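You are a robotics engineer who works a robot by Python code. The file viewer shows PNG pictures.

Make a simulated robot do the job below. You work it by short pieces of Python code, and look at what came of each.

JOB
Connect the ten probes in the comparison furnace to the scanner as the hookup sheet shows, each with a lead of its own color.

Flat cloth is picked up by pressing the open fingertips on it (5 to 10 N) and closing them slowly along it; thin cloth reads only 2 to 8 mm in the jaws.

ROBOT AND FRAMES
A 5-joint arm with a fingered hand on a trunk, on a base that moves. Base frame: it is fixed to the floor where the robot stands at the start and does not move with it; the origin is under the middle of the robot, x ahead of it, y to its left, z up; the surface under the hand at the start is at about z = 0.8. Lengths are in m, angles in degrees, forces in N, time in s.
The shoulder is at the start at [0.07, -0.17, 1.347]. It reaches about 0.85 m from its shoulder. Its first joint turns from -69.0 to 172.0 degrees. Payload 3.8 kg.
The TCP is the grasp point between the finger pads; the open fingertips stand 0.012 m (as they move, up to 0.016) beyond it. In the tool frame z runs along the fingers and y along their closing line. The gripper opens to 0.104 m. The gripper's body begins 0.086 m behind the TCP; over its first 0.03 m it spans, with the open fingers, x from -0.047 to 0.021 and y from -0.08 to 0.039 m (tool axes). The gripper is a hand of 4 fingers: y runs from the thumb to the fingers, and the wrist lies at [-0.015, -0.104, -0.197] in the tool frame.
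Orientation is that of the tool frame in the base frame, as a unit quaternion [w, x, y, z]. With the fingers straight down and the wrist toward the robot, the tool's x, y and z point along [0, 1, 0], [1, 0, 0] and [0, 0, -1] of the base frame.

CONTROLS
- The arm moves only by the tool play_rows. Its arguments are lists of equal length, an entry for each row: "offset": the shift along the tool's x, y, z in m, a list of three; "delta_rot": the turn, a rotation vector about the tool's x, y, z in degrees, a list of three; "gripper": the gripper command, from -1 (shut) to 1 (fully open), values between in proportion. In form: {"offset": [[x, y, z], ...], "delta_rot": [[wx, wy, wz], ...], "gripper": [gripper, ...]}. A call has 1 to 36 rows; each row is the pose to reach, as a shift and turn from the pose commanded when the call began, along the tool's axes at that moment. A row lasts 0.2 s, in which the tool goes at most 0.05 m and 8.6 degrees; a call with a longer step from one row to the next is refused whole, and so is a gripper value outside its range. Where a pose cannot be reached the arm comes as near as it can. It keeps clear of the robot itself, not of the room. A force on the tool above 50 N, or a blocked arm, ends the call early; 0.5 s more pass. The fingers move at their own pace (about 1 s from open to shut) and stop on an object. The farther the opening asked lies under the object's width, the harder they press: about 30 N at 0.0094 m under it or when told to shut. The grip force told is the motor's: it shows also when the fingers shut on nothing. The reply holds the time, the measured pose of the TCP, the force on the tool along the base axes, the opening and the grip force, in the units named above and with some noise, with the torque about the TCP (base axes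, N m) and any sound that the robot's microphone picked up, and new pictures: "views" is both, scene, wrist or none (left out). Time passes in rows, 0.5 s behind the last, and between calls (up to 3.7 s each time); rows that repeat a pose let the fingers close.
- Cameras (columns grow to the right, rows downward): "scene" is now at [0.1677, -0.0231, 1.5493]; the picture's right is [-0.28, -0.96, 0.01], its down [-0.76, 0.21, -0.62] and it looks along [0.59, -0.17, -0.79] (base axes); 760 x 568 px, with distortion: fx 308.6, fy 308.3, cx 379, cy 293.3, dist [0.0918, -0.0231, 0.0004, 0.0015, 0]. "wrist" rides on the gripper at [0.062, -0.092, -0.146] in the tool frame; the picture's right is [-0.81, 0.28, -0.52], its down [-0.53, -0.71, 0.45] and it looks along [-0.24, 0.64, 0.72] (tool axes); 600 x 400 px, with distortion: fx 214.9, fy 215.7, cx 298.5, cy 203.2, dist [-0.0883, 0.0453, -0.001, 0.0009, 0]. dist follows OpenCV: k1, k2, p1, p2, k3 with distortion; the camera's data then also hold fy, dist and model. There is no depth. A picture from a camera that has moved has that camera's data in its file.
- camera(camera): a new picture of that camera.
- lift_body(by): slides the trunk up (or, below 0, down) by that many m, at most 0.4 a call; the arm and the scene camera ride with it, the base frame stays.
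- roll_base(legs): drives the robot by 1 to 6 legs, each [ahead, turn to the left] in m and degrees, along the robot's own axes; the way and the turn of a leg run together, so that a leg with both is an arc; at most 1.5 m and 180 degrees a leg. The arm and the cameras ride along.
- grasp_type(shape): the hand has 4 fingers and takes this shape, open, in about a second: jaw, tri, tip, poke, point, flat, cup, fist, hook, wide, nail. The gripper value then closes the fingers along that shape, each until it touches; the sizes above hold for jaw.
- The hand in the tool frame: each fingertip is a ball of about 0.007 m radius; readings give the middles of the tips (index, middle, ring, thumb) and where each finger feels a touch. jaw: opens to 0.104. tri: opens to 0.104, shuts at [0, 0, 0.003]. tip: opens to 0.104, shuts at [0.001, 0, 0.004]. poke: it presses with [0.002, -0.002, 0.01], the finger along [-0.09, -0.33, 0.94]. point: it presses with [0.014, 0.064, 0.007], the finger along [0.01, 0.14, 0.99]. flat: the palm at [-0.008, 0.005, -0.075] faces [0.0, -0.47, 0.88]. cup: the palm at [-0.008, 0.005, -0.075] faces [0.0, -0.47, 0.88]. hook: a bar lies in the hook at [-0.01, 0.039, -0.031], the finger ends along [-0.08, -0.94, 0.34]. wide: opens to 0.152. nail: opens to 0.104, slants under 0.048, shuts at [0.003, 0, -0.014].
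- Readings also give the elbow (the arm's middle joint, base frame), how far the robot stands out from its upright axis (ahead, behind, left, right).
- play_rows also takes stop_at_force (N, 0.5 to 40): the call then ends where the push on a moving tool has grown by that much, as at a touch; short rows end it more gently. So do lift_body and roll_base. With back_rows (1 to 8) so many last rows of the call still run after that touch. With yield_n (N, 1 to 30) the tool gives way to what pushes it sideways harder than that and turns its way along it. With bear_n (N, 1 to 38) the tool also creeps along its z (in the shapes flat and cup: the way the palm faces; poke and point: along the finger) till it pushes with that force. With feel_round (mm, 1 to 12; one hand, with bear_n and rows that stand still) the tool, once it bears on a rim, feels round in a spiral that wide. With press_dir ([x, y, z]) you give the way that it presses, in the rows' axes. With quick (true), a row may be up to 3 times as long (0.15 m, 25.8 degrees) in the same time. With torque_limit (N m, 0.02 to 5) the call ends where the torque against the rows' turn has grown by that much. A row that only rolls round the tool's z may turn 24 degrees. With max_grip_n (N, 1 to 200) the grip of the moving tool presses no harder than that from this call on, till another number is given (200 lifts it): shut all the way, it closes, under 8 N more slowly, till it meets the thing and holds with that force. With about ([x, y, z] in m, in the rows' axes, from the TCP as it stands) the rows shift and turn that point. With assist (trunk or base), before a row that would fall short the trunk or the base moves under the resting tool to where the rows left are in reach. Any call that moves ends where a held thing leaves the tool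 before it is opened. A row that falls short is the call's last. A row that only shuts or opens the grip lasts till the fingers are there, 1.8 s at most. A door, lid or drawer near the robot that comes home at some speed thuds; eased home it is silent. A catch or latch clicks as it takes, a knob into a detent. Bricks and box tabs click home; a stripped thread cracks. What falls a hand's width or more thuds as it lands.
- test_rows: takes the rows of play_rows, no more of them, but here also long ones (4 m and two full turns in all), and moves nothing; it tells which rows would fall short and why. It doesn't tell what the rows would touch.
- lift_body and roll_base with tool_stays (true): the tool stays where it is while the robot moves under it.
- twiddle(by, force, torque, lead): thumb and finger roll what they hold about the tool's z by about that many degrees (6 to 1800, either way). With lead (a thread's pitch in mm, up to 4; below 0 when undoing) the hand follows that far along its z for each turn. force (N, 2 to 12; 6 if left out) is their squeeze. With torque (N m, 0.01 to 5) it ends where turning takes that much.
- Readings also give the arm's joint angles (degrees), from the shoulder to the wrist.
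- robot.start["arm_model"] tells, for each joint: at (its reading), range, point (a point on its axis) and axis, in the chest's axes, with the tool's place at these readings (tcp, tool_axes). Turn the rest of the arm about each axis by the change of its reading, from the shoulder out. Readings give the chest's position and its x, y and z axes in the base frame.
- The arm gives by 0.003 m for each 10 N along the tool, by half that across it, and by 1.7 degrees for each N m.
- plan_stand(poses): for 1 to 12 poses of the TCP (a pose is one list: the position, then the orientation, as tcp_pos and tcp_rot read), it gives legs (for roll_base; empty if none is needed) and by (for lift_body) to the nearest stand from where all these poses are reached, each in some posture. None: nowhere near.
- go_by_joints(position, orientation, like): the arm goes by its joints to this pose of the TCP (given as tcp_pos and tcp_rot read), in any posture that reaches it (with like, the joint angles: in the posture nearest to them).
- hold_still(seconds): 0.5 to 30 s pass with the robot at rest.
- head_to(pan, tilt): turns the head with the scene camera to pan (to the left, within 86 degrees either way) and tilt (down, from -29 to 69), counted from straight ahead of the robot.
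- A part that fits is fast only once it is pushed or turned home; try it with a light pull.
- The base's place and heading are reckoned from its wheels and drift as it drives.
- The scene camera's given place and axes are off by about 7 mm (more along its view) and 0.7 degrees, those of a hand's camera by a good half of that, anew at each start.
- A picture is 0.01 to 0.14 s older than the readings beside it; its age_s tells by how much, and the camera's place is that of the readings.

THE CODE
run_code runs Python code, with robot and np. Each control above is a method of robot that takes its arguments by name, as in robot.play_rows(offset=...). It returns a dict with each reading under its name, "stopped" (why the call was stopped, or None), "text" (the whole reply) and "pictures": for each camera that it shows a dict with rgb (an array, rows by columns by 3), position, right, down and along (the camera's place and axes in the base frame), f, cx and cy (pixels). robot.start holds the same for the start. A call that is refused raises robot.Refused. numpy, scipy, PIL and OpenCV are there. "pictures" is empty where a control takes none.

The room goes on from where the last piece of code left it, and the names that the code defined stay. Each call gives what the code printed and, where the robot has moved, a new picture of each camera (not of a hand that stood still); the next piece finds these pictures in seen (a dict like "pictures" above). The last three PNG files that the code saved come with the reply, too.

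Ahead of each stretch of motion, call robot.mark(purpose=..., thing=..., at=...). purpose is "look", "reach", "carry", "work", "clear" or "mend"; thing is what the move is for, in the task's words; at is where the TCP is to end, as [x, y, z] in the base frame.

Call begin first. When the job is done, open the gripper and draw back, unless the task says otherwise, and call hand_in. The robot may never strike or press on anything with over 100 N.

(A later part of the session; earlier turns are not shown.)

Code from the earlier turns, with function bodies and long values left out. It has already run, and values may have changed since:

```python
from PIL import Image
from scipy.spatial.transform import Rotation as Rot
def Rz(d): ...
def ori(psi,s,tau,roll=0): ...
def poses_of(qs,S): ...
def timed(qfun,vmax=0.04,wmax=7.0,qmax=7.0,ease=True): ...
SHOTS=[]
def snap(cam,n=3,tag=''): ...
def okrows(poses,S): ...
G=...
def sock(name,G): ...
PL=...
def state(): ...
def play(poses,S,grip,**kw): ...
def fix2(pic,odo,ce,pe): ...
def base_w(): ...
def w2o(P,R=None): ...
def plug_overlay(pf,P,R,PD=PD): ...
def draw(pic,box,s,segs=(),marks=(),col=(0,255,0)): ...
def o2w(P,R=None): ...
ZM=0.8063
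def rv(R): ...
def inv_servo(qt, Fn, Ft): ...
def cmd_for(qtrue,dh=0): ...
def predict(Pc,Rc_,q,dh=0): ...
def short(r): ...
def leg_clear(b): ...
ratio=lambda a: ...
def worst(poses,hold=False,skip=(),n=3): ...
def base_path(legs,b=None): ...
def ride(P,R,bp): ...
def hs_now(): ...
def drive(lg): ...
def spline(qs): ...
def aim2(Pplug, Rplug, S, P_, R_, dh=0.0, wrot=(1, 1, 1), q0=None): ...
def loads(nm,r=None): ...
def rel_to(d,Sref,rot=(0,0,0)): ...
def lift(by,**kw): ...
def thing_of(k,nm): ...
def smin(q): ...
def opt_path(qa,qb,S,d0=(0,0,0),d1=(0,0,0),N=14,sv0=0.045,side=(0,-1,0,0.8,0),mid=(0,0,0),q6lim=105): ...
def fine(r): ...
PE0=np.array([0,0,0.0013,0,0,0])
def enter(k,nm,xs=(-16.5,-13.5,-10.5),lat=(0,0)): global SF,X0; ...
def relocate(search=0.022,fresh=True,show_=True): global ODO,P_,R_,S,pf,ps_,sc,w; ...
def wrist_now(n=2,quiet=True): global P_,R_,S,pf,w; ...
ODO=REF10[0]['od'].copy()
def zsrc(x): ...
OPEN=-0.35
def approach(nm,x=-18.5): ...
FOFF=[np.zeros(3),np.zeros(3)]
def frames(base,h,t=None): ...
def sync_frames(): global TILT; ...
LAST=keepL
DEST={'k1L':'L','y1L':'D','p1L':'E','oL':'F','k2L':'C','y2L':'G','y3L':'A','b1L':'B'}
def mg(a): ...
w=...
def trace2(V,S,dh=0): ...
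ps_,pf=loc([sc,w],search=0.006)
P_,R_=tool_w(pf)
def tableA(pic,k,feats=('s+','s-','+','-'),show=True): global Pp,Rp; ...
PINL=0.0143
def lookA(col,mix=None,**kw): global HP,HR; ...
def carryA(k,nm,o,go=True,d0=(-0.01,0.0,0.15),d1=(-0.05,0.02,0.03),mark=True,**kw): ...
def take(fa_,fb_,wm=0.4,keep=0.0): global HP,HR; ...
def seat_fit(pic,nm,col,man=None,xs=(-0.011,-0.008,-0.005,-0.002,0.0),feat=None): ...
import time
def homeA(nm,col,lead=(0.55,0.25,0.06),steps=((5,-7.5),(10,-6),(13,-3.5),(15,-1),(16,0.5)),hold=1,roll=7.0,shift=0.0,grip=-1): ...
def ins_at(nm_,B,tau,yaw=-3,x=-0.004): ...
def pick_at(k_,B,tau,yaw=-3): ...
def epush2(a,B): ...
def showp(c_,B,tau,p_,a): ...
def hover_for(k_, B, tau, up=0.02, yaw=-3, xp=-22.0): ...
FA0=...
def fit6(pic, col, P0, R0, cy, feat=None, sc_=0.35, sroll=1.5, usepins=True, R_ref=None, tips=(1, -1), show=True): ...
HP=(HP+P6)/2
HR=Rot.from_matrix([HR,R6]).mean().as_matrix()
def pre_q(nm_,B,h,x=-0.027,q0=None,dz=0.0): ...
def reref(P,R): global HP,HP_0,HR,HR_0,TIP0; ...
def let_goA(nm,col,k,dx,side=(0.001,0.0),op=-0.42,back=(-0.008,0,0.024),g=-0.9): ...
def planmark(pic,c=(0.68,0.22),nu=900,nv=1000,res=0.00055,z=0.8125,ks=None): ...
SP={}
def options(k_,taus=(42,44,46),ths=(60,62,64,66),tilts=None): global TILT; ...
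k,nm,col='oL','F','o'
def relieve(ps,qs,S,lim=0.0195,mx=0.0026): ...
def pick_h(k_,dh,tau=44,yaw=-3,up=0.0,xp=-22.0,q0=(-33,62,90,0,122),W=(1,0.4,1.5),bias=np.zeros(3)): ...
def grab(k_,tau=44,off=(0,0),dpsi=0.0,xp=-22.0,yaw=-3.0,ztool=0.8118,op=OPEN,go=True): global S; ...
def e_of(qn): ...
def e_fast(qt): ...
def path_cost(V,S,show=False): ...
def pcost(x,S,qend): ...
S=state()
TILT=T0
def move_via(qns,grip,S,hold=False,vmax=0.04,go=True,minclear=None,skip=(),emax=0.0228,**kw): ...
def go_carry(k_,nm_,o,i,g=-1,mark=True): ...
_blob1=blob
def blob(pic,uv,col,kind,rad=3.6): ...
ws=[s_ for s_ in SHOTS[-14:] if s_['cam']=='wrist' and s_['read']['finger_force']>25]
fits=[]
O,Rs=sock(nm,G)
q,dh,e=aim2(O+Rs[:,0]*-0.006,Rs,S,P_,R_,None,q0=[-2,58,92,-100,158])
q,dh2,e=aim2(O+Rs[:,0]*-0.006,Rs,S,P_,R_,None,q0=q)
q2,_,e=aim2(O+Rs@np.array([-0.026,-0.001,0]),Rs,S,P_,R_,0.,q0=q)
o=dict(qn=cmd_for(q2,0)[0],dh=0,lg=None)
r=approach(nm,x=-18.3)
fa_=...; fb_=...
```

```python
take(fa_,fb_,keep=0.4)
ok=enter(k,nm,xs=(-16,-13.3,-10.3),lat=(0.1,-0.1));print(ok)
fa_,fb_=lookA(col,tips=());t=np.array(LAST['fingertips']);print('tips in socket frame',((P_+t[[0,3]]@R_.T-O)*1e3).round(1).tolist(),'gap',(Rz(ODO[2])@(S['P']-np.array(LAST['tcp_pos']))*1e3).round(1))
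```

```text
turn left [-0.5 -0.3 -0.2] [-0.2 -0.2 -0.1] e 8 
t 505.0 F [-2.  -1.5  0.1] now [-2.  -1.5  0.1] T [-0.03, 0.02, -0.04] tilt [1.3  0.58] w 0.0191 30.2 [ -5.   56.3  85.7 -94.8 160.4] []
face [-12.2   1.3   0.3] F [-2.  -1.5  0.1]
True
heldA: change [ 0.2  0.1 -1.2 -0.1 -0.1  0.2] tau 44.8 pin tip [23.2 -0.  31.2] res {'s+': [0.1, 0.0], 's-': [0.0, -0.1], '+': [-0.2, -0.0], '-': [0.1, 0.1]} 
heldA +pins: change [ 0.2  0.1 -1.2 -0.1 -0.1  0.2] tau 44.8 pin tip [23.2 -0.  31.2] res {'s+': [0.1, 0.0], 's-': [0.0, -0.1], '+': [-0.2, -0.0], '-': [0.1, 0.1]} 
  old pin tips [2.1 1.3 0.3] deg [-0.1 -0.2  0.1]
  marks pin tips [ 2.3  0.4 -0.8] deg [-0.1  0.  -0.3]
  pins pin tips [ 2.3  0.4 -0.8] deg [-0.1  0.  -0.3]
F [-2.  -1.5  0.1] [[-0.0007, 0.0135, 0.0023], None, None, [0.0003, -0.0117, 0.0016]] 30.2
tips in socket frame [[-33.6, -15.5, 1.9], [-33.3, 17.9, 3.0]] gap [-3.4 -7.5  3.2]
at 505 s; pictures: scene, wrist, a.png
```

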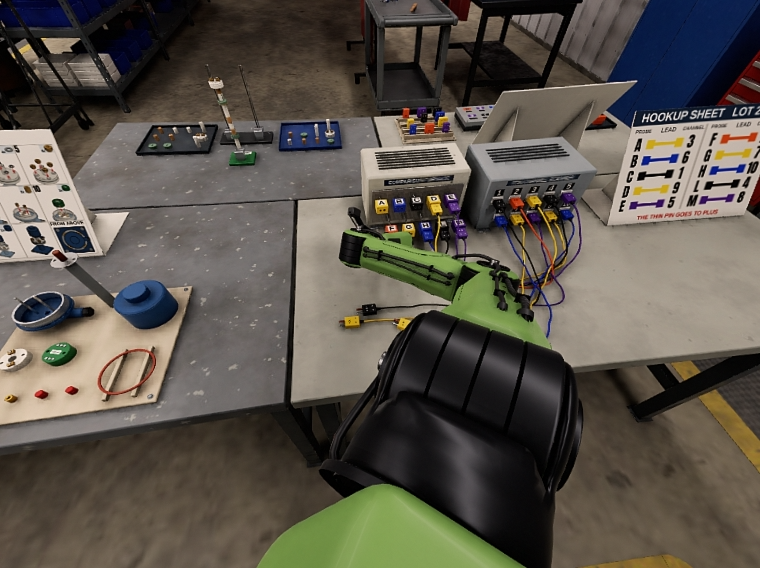

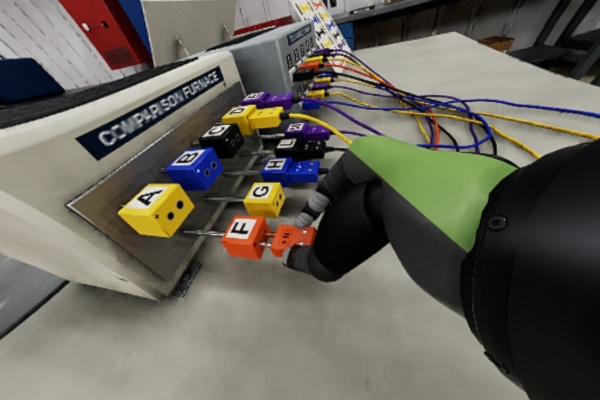

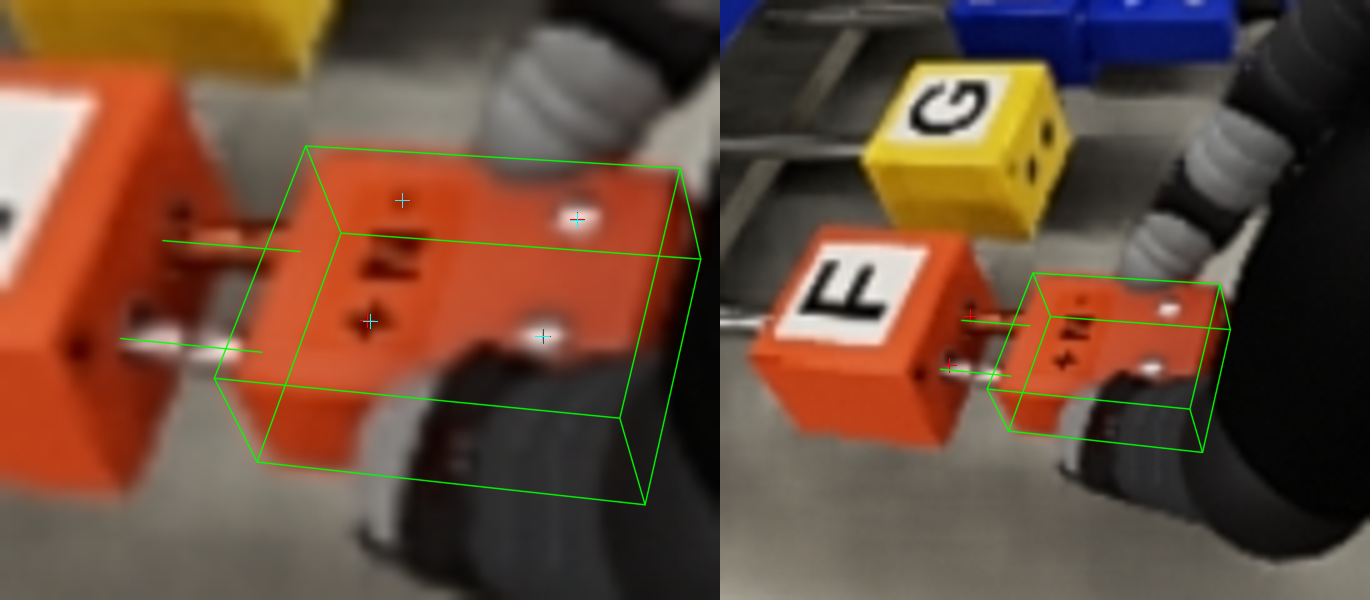

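```python
S=state();ps=[rel_to(np.array([0.8,-1.8,0.1])*1e-3,S),rel_to(np.array([3.0,-1.6,0.1])*1e-3,S)];f=okrows(ps,S);print(f)
if not f:
    r=play(ps,S,-1);short(r);wrist_now(3,False);SF=dict(S);fa_,fb_=lookA(col,tips=());t=np.array(LAST['fingertips']);print('face',((P_+R_@HP-O)*1e3).round(1),'tips in socket frame',((P_+t[[0,3]]@R_.T-O)*1e3).round(1).tolist())
```

```text
None
t 505.7 F [-2.6 -0.3  0.1] now [-2.6 -0.3  0.1] T [0.04, -0.01, -0.02] tilt [1.28 0.6 ] w 0.0183 30.4 [ -4.8  56.4  85.1 -94.3 160.1] []
loc ['A,B,C,G,'] rms 0.05 pe [[-0.2, -0.1, -0.6, 0.0, -0.0, -0.0]] base [ 0.033  0.375 54.15 ]
heldA: change [ 0.3  0.  -0.6  0.2 -0.8  0.2] tau 44.1 pin tip [24.  -1.1 29.9] res {'s+': [0.1, 0.1], 's-': [0.1, -0.2], '+': [-0.3, 0.0], '-': [0.1, -0.0]} 
heldA +pins: change [ 0.3  0.  -0.6  0.2 -0.8  0.2] tau 44.1 pin tip [24.  -1.1 29.9] res {'s+': [0.1, 0.1], 's-': [0.1, -0.2], '+': [-0.3, 0.0], '-': [0.1, -0.0]} 
  old pin tips [ 4.2 -0.   0.3] deg [-0.1 -0.2  0.2]
  marks pin tips [4.2 0.2 0.6] deg [ 0.3 -0.6  0.1]
  pins pin tips [4.2 0.2 0.6] deg [ 0.3 -0.6  0.1]
F [-2.6 -0.3  0.1] [[0.0005, 0.0137, 0.0028], None, None, [0.0005, -0.0125, 0.0029]] 30.4
face [-10.1  -0.1   0.3] tips in socket frame [[-31.7, -15.6, 2.6], [-31.7, 17.8, 3.7]]
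at 506 s; pictures: scene, wrist, a.png
```

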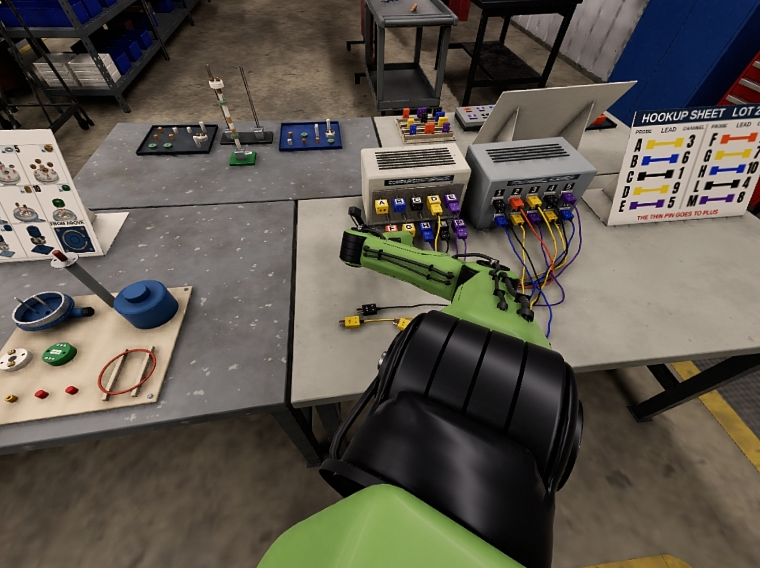

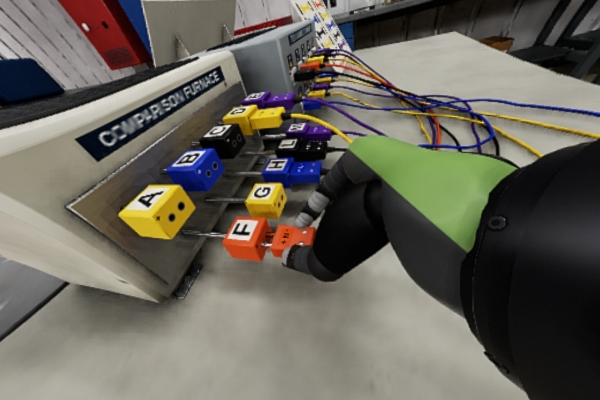

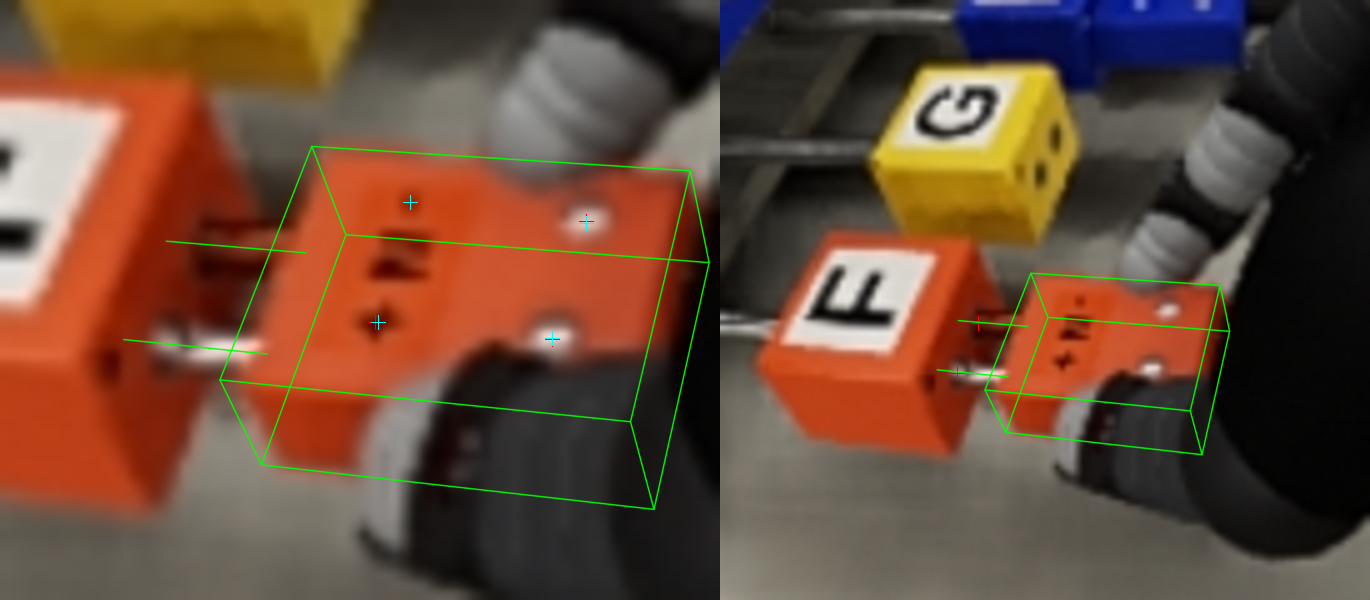

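```python
X0=-10.1
def feelA(nm,col):
    wrist_now(2,True);O,Rs=sock(nm,G);t=np.array(LAST['fingertips']);print('tips',(t[[0,3]]*1e3).round(1).tolist(),'in socket frame',((P_+t[[0,3]]@R_.T-O)*1e3).round(1).tolist(),'hand',np.degrees(rv(R_@ori(0,'A',45).T)).round(1),LAST.get('touch'));loads(nm)
    seat_fit(pf,nm,col,xs=(0.0,0.001,0.002) if 'snap' in LAST['text'] else (-0.008,-0.0065,-0.005,-0.0035,-0.002,0.0,0.001))
sn=homeA(nm,col,lead=(0.72,0.40,0.06),steps=((0,-8),(1.5,-5.5),(6,-4.3),(12,-2.8),(16,-1)),hold=0,roll=5.5,grip=-1);print(sn)
```

```text
t 507.2 F [-16.7  -5.2   0.1] now [-16.7  -5.2   0.1] T [0.0, 0.08, -0.14] tilt [1.19 0.48] w 0.0198 30.2 [  2.2  54.3  78.8 -93.8 159.4] ['heard: snap']
gap to command 7.3
tips [[0.1, 18.4, 4.3], [-3.0, -14.2, 1.2]] in socket frame [[-18.5, -14.8, 2.9], [-18.8, 18.1, 4.0]] hand [ 2.   0.2 -7.2] [[-0.0017, 0.0157, 0.0042], None, None, [-0.0043, -0.009, 0.0023]]
force [-16.7  -5.2   0.1] moment at the pins [ 0.015 -0.028  0.044]
seat: face at 1.3 side [ 0.2 -0.2] deg [-0.2  0.2  0.7] cost 1.1 ['s+', 's-', '+', '-']
True
at 507 s; pictures: scene, wrist, a.png
```

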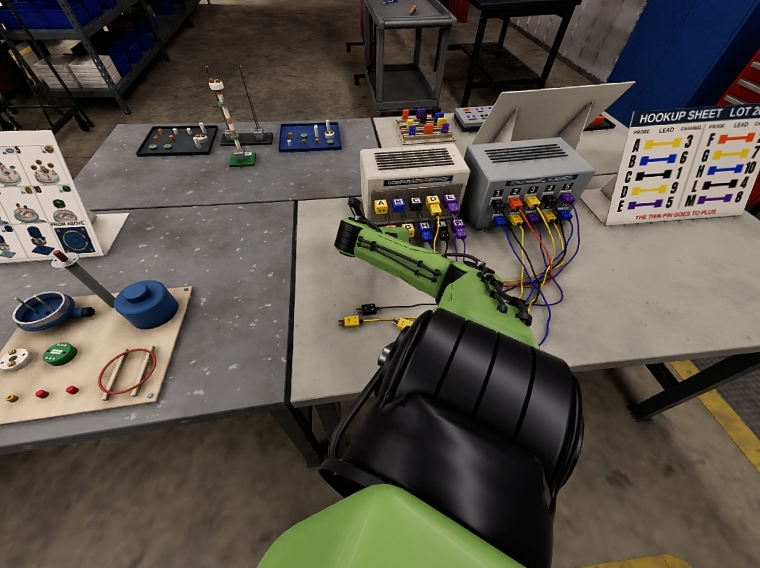

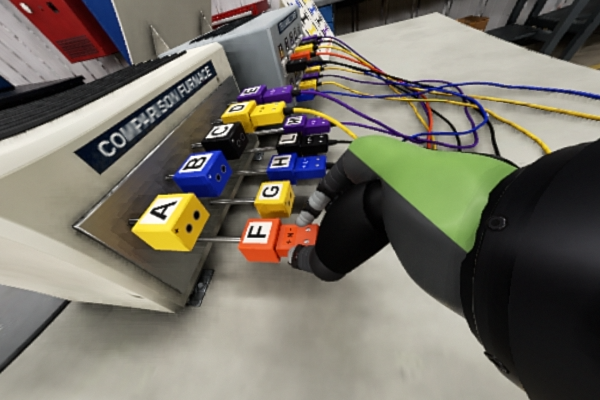

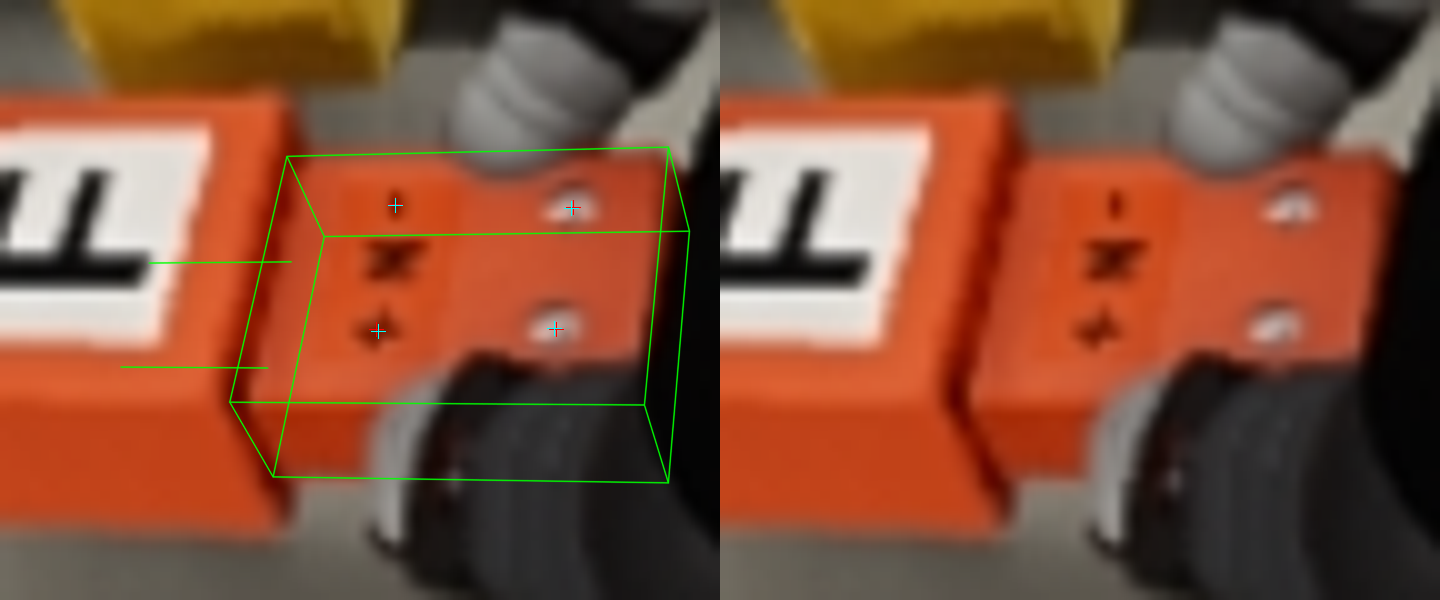

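```python
r=let_goA(nm,col,k,0.0105,g=-1,back=(-0.012,0,0.026));wrist_now(3,False)
Image.fromarray(w['rgb']).resize((1200,800),Image.LANCZOS).save('b.png')
sc=snap('scene',4);pc=fix2(sc,ODO,None,PE0);planmark(pc,c=(0.66,0.2),nu=800,nv=1100,res=0.0006,z=0.8125).save('a.png')
```

```text
t 509.1 F [-0.  -0.4 -0.9] now [-0.  -0.4 -0.9] T [0.0, -0.02, -0.02] tilt [1.31 0.61] w 0.0306 0.1 [ -3.3  57.7  87.5 -99.9 160.9] []
None
loc ['A,B,C,G,'] rms 0.05 pe [[0.4, 0.1, -0.3, 0.0, -0.0, -0.0]] base [ 0.033  0.375 54.116]
at 509 s; pictures: scene, wrist, b.png, a.png
```

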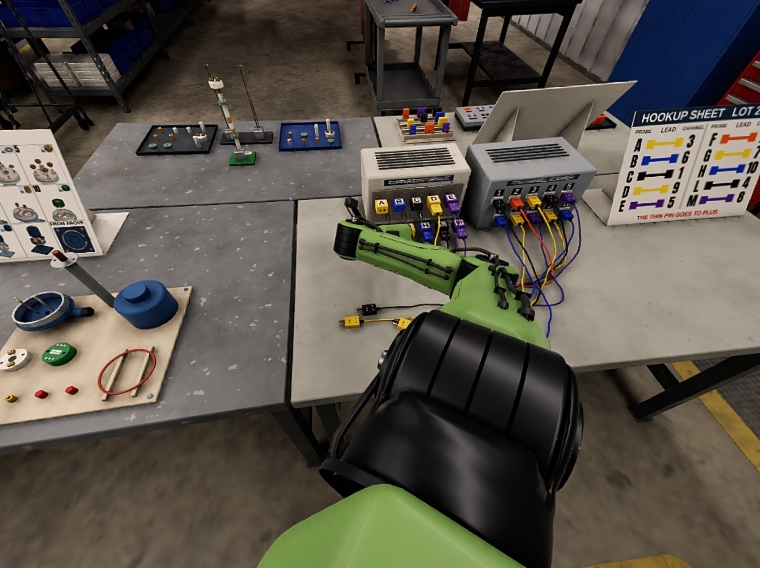

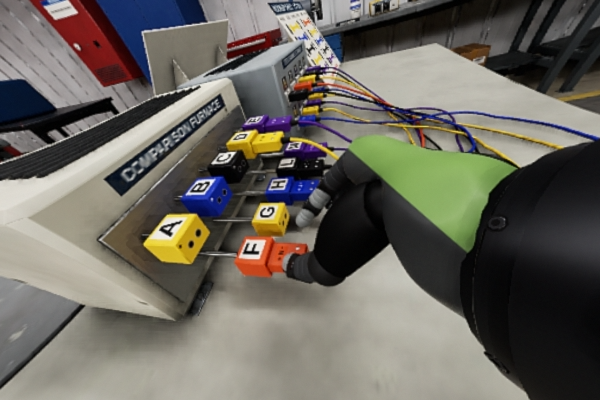

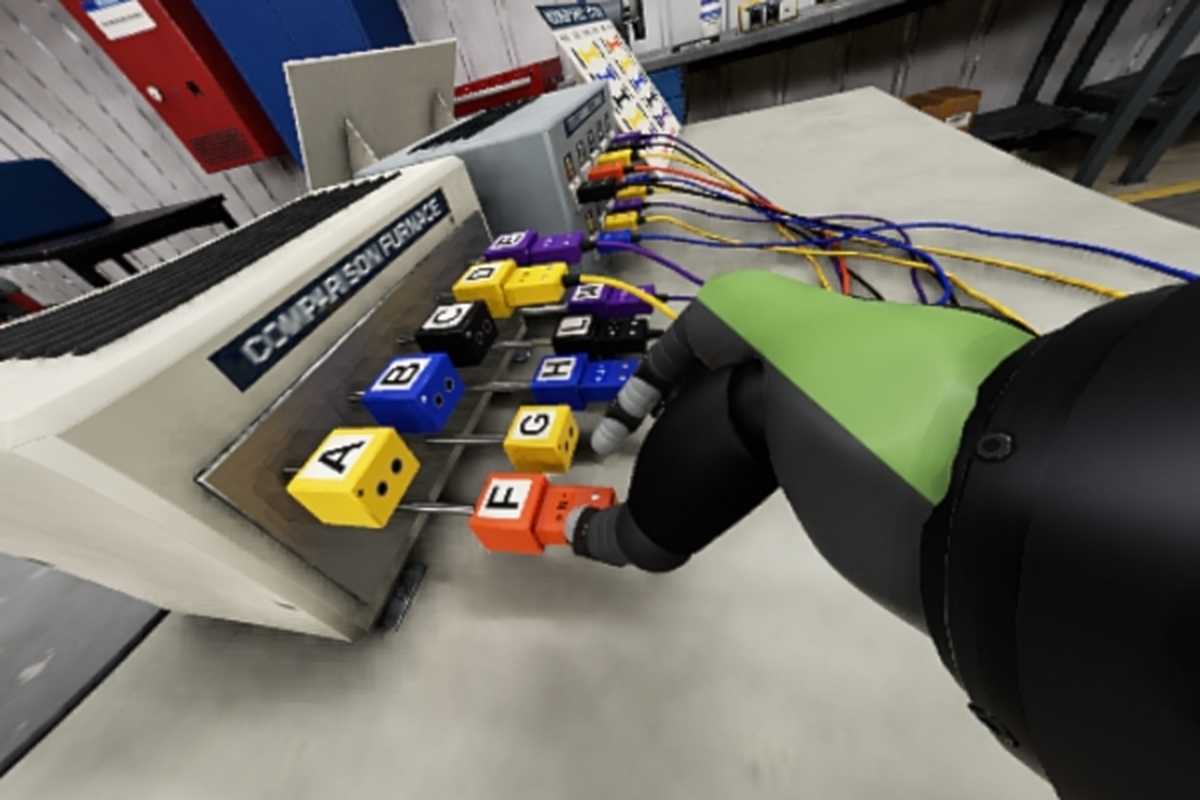

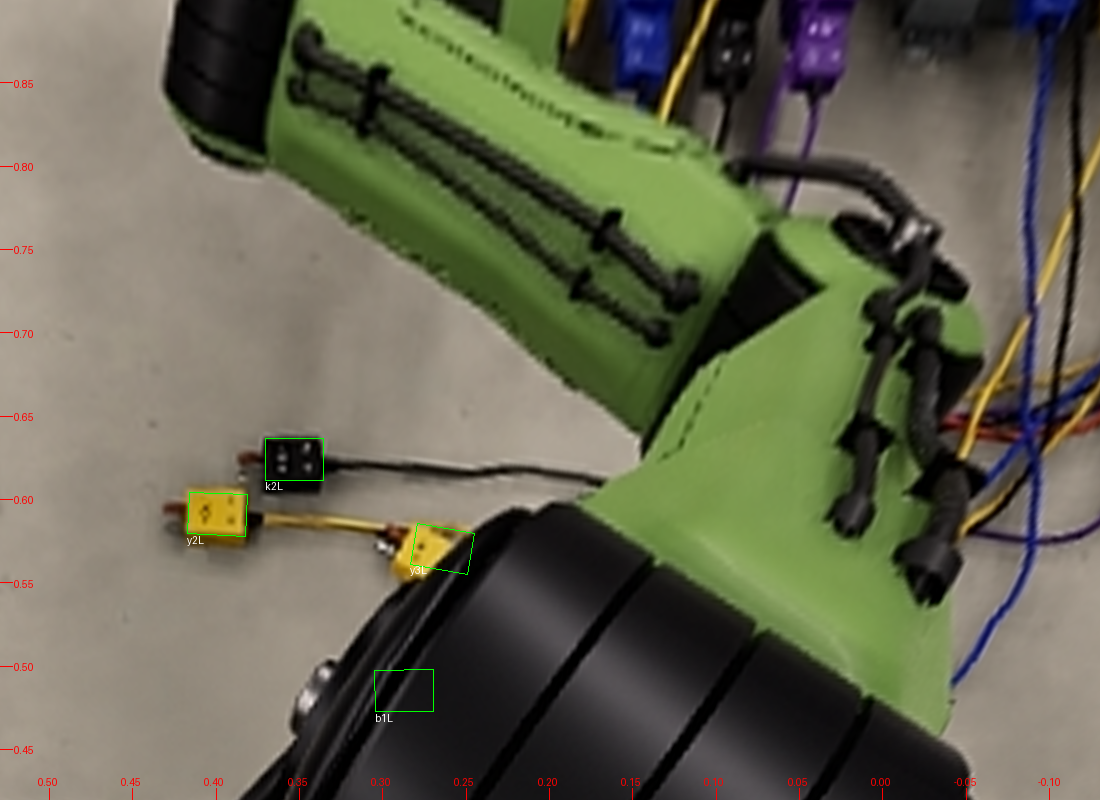

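```python
B_REF=(38.1,0.93);SL=0.0   # distance driven since the reference stand
def a_of(th,L=0.0): return float(np.clip(0.93-0.033*(th-38.1)-14.4*(SL+L),0,1))
def lean_of(a): return np.array([2.25*(1-a),1.46*a])
class leaning:
    def __init__(s,a): s.a=a
    def __enter__(s):
        global TILT
        s.T=TILT.copy();s.F=FOFF[1].copy();TILT=lean_of(s.a);FOFF[1]=np.array([0.3e-3,0,(2.6-2.2*s.a)*1e-3])
    def __exit__(s,*x):
        global TILT
        TILT=s.T;FOFF[1]=s.F
def path_e(q,B,h,qm=np.array([-30,68,108,-72,148.])):
    Fn,Ft=frames(np.array(B,float),h);return max(inv_servo(q+(qm-q)*t+np.array([-4,6,3,0,0])*np.sin(np.pi*t),Fn,Ft)[1] for t in (0.25,0.5,0.7))
def spot2(k_,uv,L,taus=(40,43,46),ths=np.arange(22,64,2.0),h0=1.24,show=0):
    out=[];ths=[th for th in ths if leg_clear(np.array([uv[0],uv[1],th]))>=0.03]
    for tau in taus:
        I=[];Pk=[]
        for th in ths:
            B=(uv[0],uv[1],th)
            with leaning(a_of(th,L)):
                if th>=34:
                    for a in ins_at(DEST[k_],B,tau):
                        a['epush']=epush2(a,B);a['mg']=mg(a)
                        if a['ep']<0.021 and a['epush']<30 and a['mg']>6: I.append((th,a))
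                for a in pick_at(k_,B,tau):
                    if a['ep']<0.021 and mg(a)>6 and a['q'][4]>0: a['pe']=path_e(a['q'],B,a['h']);Pk.append((th,a))
        for t1,p_ in Pk:
            for t2,a in I:
                dh=abs(p_['h']-a['h']);c_=max(0,a['epush']-23)*0.5+max(0,14-a['mg'])*0.6+max(0,p_['ep']*1e3-16)*0.8+max(0,p_['pe']*1e3-18)*1.0+max(0,10-mg(p_))*0.5+max(0,0.2-ratio(p_))*30+max(0,0.1-smin(p_['qn']))*60+abs(tau-44)*0.08+(0.7+10*dh)*(dh>0.012)+(2.5+0.1*abs(t1-t2))*(t1!=t2)+abs(p_['h']-h0)*5
                out.append((c_,(float(t1),float(t2)),tau,p_,a))
    out.sort(key=lambda x:x[0]);return out
b=base_w();t0=time.time()
for L,hd in ((0,0),(0.02,48),(0.035,48),(0.05,48),(0.08,48)):
    uv=b[:2]+L*np.array([np.cos(np.radians(hd)),np.sin(np.radians(hd))]);print('L',L,uv.round(3));tot=0
    for k_ in ('y2L','k2L','b1L','y3L'):
        o_=spot2(k_,uv,L);SP[k_,L]=o_[:10];print(k_,end=' ')
        if o_: print('pe %.0f sv %.2f'%(o_[0][3]['pe']*1e3,smin(o_[0][3]['qn'])),end='');showp(*o_[0]);tot+=o_[0][0]
        else: print('-');tot+=20
    print('  total %.1f'%tot)
print(time.time()-t0)
```

```text
L 0 [0.033 0.375]
y2L pe 20 sv 0.13  6.3 (46.0, 46.0) 40 pick h 1.45 e 16 m 48 r 0.83 [-18.  27.  69.   0.  86.] | ins h 1.22 e 13/13 m 24 [  5.  53.  82. -91. 146.]
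k2L pe 22 sv 0.17  10.1 (46.0, 46.0) 43 pick h 1.36 e 20 m 37 r 0.46 [-28.  43.  81.   0. 103.] | ins h 1.26 e 16/14 m 27 [  9.  56.  75. -85. 145.]
b1L pe 23 sv 0.16  12.6 (42.0, 56.0) 43 pick h 1.47 e 14 m 35 r 0.61 [-30.  27.  62.  23.  85.] | ins h 1.34 e 12/14 m 14 [  0.  54.  67. -80. 158.]
y3L pe 22 sv 0.14  11.6 (38.0, 60.0) 40 pick h 1.45 e 15 m 44 r 0.63 [-22.  31.  62.  11.  91.] | ins h 1.35 e 13/22 m 16 [  3.  53.  64. -84. 156.]
  total 40.6
L 0.02 [0.046 0.39 ]
y2L pe 16 sv 0.13  3.6 (38.0, 44.0) 40 pick h 1.20 e 13 m 20 r 0.24 [-35.  61. 124. -38. 117.] | ins h 1.20 e 5/12 m 19 [  5.  54.  88. -96. 145.]
k2L pe 18 sv 0.17  3.9 (38.0, 44.0) 40 pick h 1.25 e 16 m 29 r 0.21 [-36.  62. 109. -20. 116.] | ins h 1.26 e 9/11 m 26 [ 10.  54.  78. -89. 140.]
b1L pe 23 sv 0.18  11.4 (36.0, 52.0) 43 pick h 1.40 e 16 m 27 r 0.50 [-39.  33.  84.  11.  87.] | ins h 1.30 e 9/20 m 18 [  1.  56.  77. -88. 154.]
y3L pe 22 sv 0.15  13.5 (36.0, 54.0) 40 pick h 1.44 e 18 m 41 r 0.64 [-25.  31.  68.   8.  90.] | ins h 1.27 e 12/23 m 18 [  7.  55.  80. -97. 149.]
  total 32.4
L 0.035 [0.056 0.401]
y2L pe 13 sv 0.14  3.6 (36.0, 44.0) 43 pick h 1.20 e 8 m 19 r 0.23 [-35.  59. 125. -35. 115.] | ins h 1.19 e 2/15 m 18 [  0.  56.  93. -97. 150.]
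k2L pe 16 sv 0.18  2.5 (42.0, 42.0) 40 pick h 1.33 e 16 m 32 r 0.41 [-33.  46.  95. -11. 102.] | ins h 1.23 e 3/12 m 22 [ 12.  55.  83. -93. 138.]
b1L pe 20 sv 0.19  9.2 (32.0, 48.0) 43 pick h 1.37 e 14 m 23 r 0.39 [-43.  37.  95.   4.  89.] | ins h 1.25 e 11/23 m 19 [  5.  57.  86. -96. 148.]
y3L pe 22 sv 0.18  15.7 (32.0, 54.0) 46 pick h 1.39 e 18 m 35 r 0.51 [-30.  36.  80.   7.  96.] | ins h 1.26 e 18/28 m 14 [ -0.  58.  87. -98. 158.]
  total 31.0
L 0.05 [0.066 0.412]
y2L pe 12 sv 0.15  3.9 (34.0, 44.0) 46 pick h 1.19 e 2 m 18 r 0.21 [-35.  57. 126. -33. 114.] | ins h 1.19 e 12/22 m 16 [ -4.  58.  98. -99. 155.]
k2L pe 13 sv 0.18  2.6 (40.0, 40.0) 40 pick h 1.32 e 12 m 30 r 0.37 [-35.  49. 101. -15. 103.] | ins h 1.20 e 8/20 m 16 [ 14.  55.  89. -99. 134.]
b1L pe 18 sv 0.19  9.0 (28.0, 46.0) 46 pick h 1.33 e 11 m 21 r 0.28 [-45.  42. 102.   3.  93.] | ins h 1.20 e 16/27 m 14 [   5.   59.   94. -101.  148.]
y3L pe 19 sv 0.19  10.7 (26.0, 52.0) 46 pick h 1.31 e 16 m 29 r 0.32 [-36.  46. 100.  -5. 102.] | ins h 1.25 e 17/27 m 14 [   0.   58.   91. -101.  156.]
  total 26.2
L 0.08 [0.086 0.434]
y2L pe 8 sv 0.15  4.5 (34.0, 42.0) 43 pick h 1.22 e 7 m 19 r 0.28 [-36.  51. 125. -35. 105.] | ins h 1.21 e 15/25 m 18 [ -6.  56.  98. -97. 154.]
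k2L pe 13 sv 0.19  5.5 (38.0, 38.0) 46 pick h 1.33 e 11 m 31 r 0.36 [-35.  45.  95.  -4. 101.] | ins h 1.18 e 17/28 m 16 [  8.  59.  97. -99. 141.]
b1L pe 12 sv 0.19  8.6 (24.0, 44.0) 46 pick h 1.30 e 3 m 18 r 0.22 [-48.  46. 109.  -1.  93.] | ins h 1.22 e 16/27 m 15 [   1.   59.   96. -100.  151.]
y3L pe 13 sv 0.19  8.7 (22.0, 50.0) 46 pick h 1.28 e 8 m 27 r 0.24 [-39.  51. 108. -10. 104.] | ins h 1.26 e 17/27 m 14 [  -4.   58.   94. -100.  158.]
  total 27.3
14.528615236282349
at 509 s; pictures: none, as the robot has not moved
```

```python
k,nm,col='y2L','G','y'
def plan_go(k_,lg,tau,d0=(-0.06,0.0,0.06),d1=(0,0.0,0.06),show=True,**kw):
    global S
    S=state();bp=base_path(lg);B=bp[-1];L=sum(l[0] for l in lg)
    with leaning(a_of(B[2],L)): o=hover_for(k_,B,tau,**kw)
    o['lg']=lg;o['dh']=o['h']-hs_now();print('stand',B.round(3),'a %.2f'%a_of(B[2],L),'pick q',o['pick']['q'].round(),'hover q',o['q'].round(),'dh %.3f'%o['dh'],'e %.0f'%(o['ep']*1e3))
    o['V']=opt_path(S['q'],o['qn'],S,d0=d0,d1=d1,sv0=0.06)
    if show: trace2(o['V'],S)
    P,R,_=predict(*poses_of([o['qn']],S)[0],o['qn']);P,R=o2w(P,R);rd=ride(P,R,bp)
    print('swing',worst(rd),'sink',worst([(rd[-1][0]+[0,0,o['dh']*t],rd[-1][1]) for t in np.linspace(0,1,6)]),'end',(rd[-1][0]+[0,0,o['dh']]).round(3),'legs %.3f'%min(leg_clear(x) for x in bp))
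    return o
o=plan_go(k,[[0.035,-17.1]],43)
```

```text
stand [ 0.057  0.4   37.016] a 0.46 pick q [-34.  52. 121. -32. 109.] hover q [-35.  58. 125. -37. 113.] dh -0.003 e 8
[ -3.  58.  85. -97. 157.] [0.811 0.256 0.879] z [ 0.72 -0.1  -0.69] cam [0.75 0.36 1.02] e 9 r 0.35
[ -8.  60.  92. -99. 154.] [0.793 0.263 0.889] z [ 0.7  -0.09 -0.71] cam [0.73 0.38 1.02] e 8 r 0.34
[ -12.   62.   99. -101.  152.] [0.773 0.277 0.896] z [ 0.68 -0.07 -0.73] cam [0.7  0.39 1.02] e 6 r 0.33
[ -16.   63.  105. -101.  149.] [0.753 0.296 0.899] z [ 0.66 -0.02 -0.75] cam [0.67 0.41 1.03] e 4 r 0.32
[ -19.   64.  111. -101.  147.] [0.732 0.316 0.899] z [ 0.63  0.04 -0.78] cam [0.64 0.42 1.03] e 1 r 0.32
[-21.  64. 116. -99. 144.] [0.711 0.339 0.897] z [ 0.59  0.11 -0.8 ] cam [0.62 0.43 1.03] e 1 r 0.33
[-23.  64. 120. -97. 142.] [0.692 0.361 0.895] z [ 0.54  0.19 -0.82] cam [0.59 0.44 1.03] e 3 r 0.34
[-25.  64. 124. -93. 140.] [0.672 0.384 0.891] z [ 0.48  0.26 -0.83] cam [0.57 0.45 1.03] e 5 r 0.36
[-26.  64. 126. -89. 137.] [0.653 0.406 0.887] z [ 0.42  0.34 -0.84] cam [0.55 0.46 1.03] e 8 r 0.39
[-28.  63. 128. -83. 135.] [0.635 0.429 0.884] z [ 0.34  0.41 -0.85] cam [0.53 0.46 1.03] e 10 r 0.44
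[-29.  62. 130. -77. 133.] [0.618 0.452 0.88 ] z [ 0.27  0.47 -0.84] cam [0.51 0.47 1.03] e 12 r 0.51
[-31.  62. 130. -71. 130.] [0.601 0.476 0.875] z [ 0.19  0.52 -0.83] cam [0.5  0.47 1.03] e 13 r 0.56
[-32.  62. 130. -63. 128.] [0.583 0.498 0.868] z [ 0.11  0.57 -0.82] cam [0.49 0.48 1.03] e 13 r 0.51
[-33.  62. 129. -56. 125.] [0.567 0.513 0.859] z [ 0.03  0.6  -0.8 ] cam [0.47 0.48 1.02] e 12 r 0.40
[-35.  62. 127. -48. 123.] [0.555 0.521 0.85 ] z [-0.03  0.62 -0.78] cam [0.47 0.47 1.01] e 10 r 0.31
[-36.  62. 124. -40. 121.] [0.548 0.525 0.841] z [-0.08  0.64 -0.76] cam [0.46 0.47 1.  ] e 9 r 0.25
[-36.  62. 122. -35. 119.] [0.546 0.526 0.834] z [-0.12  0.65 -0.75] cam [0.47 0.46 0.99] e 9 r 0.23
[-36.  62. 121. -32. 118.] [0.545 0.526 0.831] z [-0.13  0.65 -0.75] cam [0.47 0.46 0.99] e 9 r 0.22
[('plugF', 19, 3, 0), ('table', 23, 0, 17), ('probeF', 35, 3, 0)]
swing [('table', 23, 0, 0), ('plugF', 186, 2, 10), ('probeF', 227, 2, 10)] sink [('table', 20, 0, 5), ('plugF', 186, 2, 5), ('probeF', 226, 2, 5)] end [0.591 0.39  0.831] legs 0.103
at 509 s; pictures: scene, wrist
```

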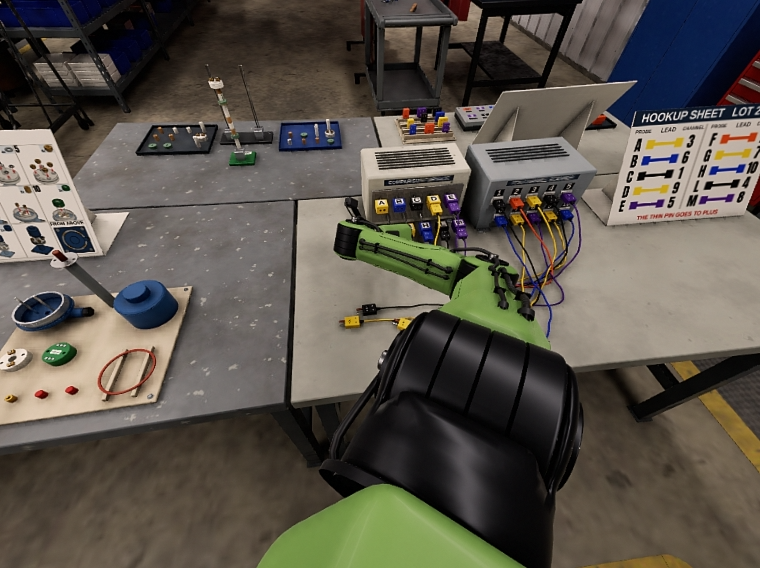

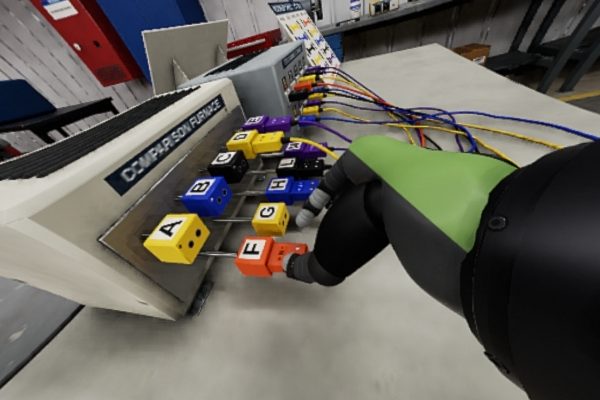

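```python
def go_pick(k_,o,i=None):
    global SL
    u,v,psi=PL[k_];robot.mark(purpose='reach',thing=thing_of(k_,DEST[k_]),at=w2o(np.array([u,v,0.811])).tolist())
    V=o['V']
    if i is not None: qs=timed(spline([S['q']]+list(V)),0.04,7.5,8.0);V=[qs[j] for j in sorted({*range(2,i-1,3),i})]
    r=move_via(V,OPEN,S,go=True,minclear=8)
    if not fine(r): return False
    if o['lg']:
        r=drive(o['lg']);SL+=sum(l[0] for l in o['lg'])
        if r['stopped']: return False
    relocate();sync_frames();return True
if go_pick(k,o,11): options(k,taus=(40,43,46),ths=(42,44,46,48),tilts=(lean_of(a_of(44)),))
```

```text
path rows 13 offset [9, 8, 6, 4, 1, 1, 3, 5, 8, 10, 12, 13, 13] min ratio 0.33 min sv 0.056  clear [('plugF', 19, 3, 0), ('probeF', 36, 3, 0), ('probeG', 40, 0, 0)] 
t 512.1 F [ 0.1 -0.3  1.2] now [ 0.1 -0.3  1.2] T [-0.02, -0.01, 0.01] tilt [1.3  0.61] w 0.035 0.1 [-29.8  62.1 134.4 -76.1 129.5] []
drove [[0.035, -17.1]] None tilt [0.56 1.08] F [-0.8 -0.3  0.6]
loc ['A,B,G,*******', 'A,B,G,********'] rms 0.10 pe [[-0.2, 0.3, 0.2, -0.0, -0.0, 0.0], [0.2, -0.3, -0.9, 0.1, 0.0, 0.0]] base [ 0.056  0.398 37.034]
tool [0.627  0.3364 0.8768] model-seen [-0.5 -4.6  0.4] hs 1.229 base off wheels [-0.002 -0.002 -0.434]
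frame offsets [[0.4, -2.4, 0.1], [0.7, 2.7, 2.0]]
tau 40 pick ['h 1.226 e 19 m 23 r 0.29'] [array([-35.,  55., 121., -34., 110.])]
    lean [1.7 0.3] | 44: h 1.207 e 1/14 m 18 | 46: h 1.243 e 0/14 m 21 | 48: h 1.273 e 1/13 m 17
tau 43 pick ['h 1.249 e 19 m 28 r 0.33'] [array([-34.,  49., 116., -27., 106.])]
    lean [1.7 0.3] | 44: h 1.190 e 1/14 m 17 | 46: h 1.226 e 0/14 m 18 | 48: h 1.255 e 1/13 m 14
tau 46 pick ['h 1.266 e 19 m 32 r 0.36'] [array([-33.,  45., 111., -20., 104.])]
    lean [1.7 0.3] | 46: h 1.208 e 0/14 m 14 | 48: h 1.237 e 1/13 m 10
at 514 s; pictures: scene, wrist, b.png
```

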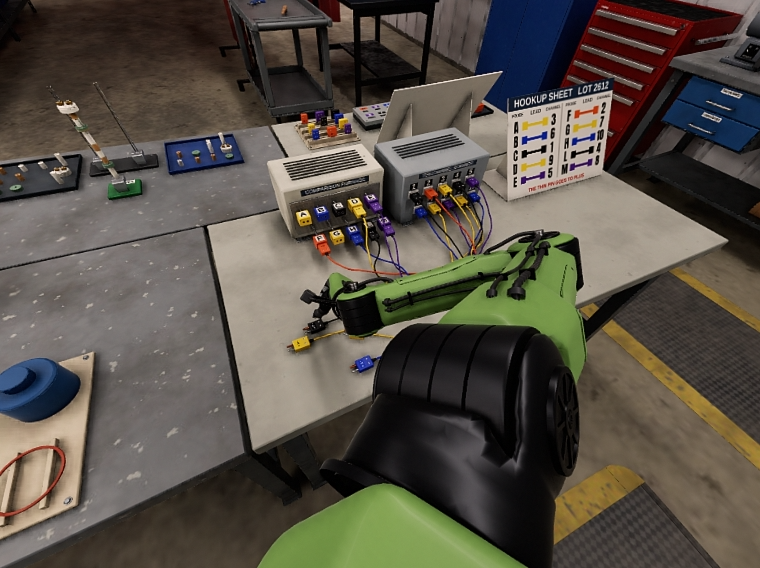

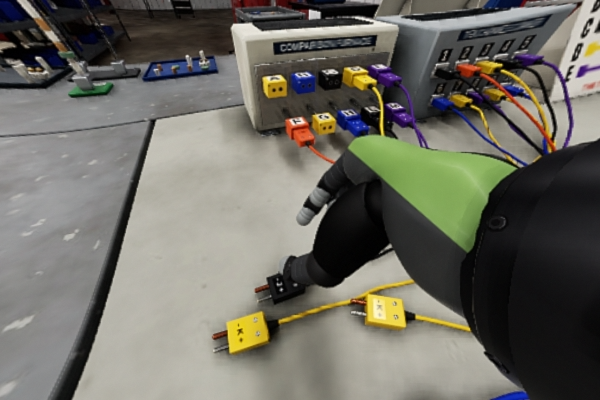

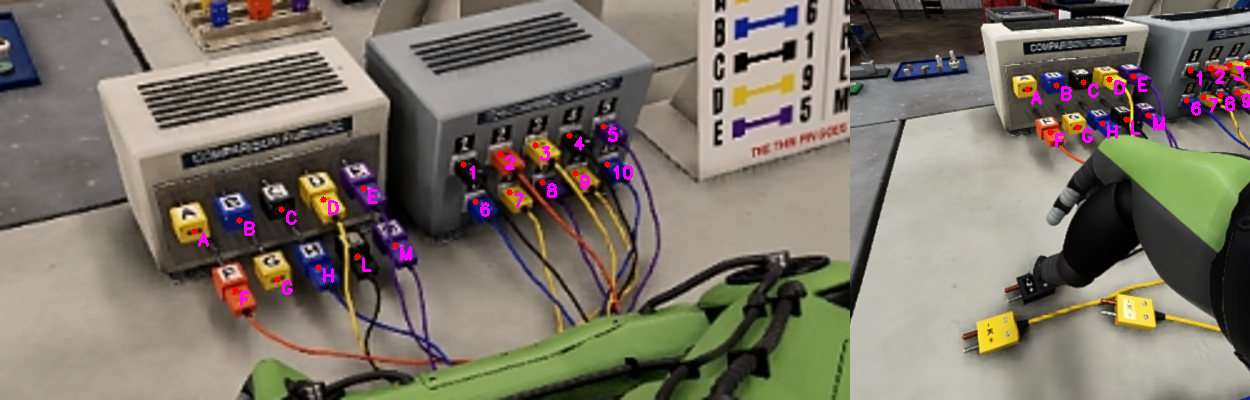

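```python
def a_of(th,L=0.0): return float(np.interp(th+(SL+L)/0.005,[20,30,38.1,44,46.1,54.1,67],[0.9,1.0,0.93,0.75,0.68,0.42,0]))
PL['y3L']=(0.5695,0.272,80.0);ims=[]
for k_ in ('y2L','y3L'):
    tableA(pf,k_);ims.append(np.array(Image.open('a.png')))
Image.fromarray(np.vstack(ims)).save('a.png')
Image.fromarray(draw(pf,(190,240,440,380),6,[s_ for k_ in ('y2L','k2L','y3L') for s_ in plug_overlay(pf,np.array([PL[k_][0],PL[k_][1],ZM])+Rz(PL[k_][2])[:,0]*0.0175,Rz(PL[k_][2]))])).save('b.png')
```

```text
y2L [ 0.5911  0.3987 89.4717] moved [-0.  -0.5  2.3] res {'s+': [0.2, -0.1], 's-': [0.1, 0.0], '+': [-0.5, 0.1], '-': [0.0, -0.0]}
tip centre in plug frame [-77.2 -38.2  67.1] hand turn [  2.6  11.4 -34.2] [0.8789 0.8782 0.8765 1.2343]
y3L [ 0.5683  0.2703 82.7526] moved [-1.2 -1.7  2.8] res {'s-': [-0.2, 4.9], '+': [0.2, -0.6]}
tip centre in plug frame [ 58.  -51.3  67.1] hand turn [  1.9  11.5 -27.5] [0.8789 0.8782 0.8765 1.2343]
at 514 s; pictures: a.png, b.png
```

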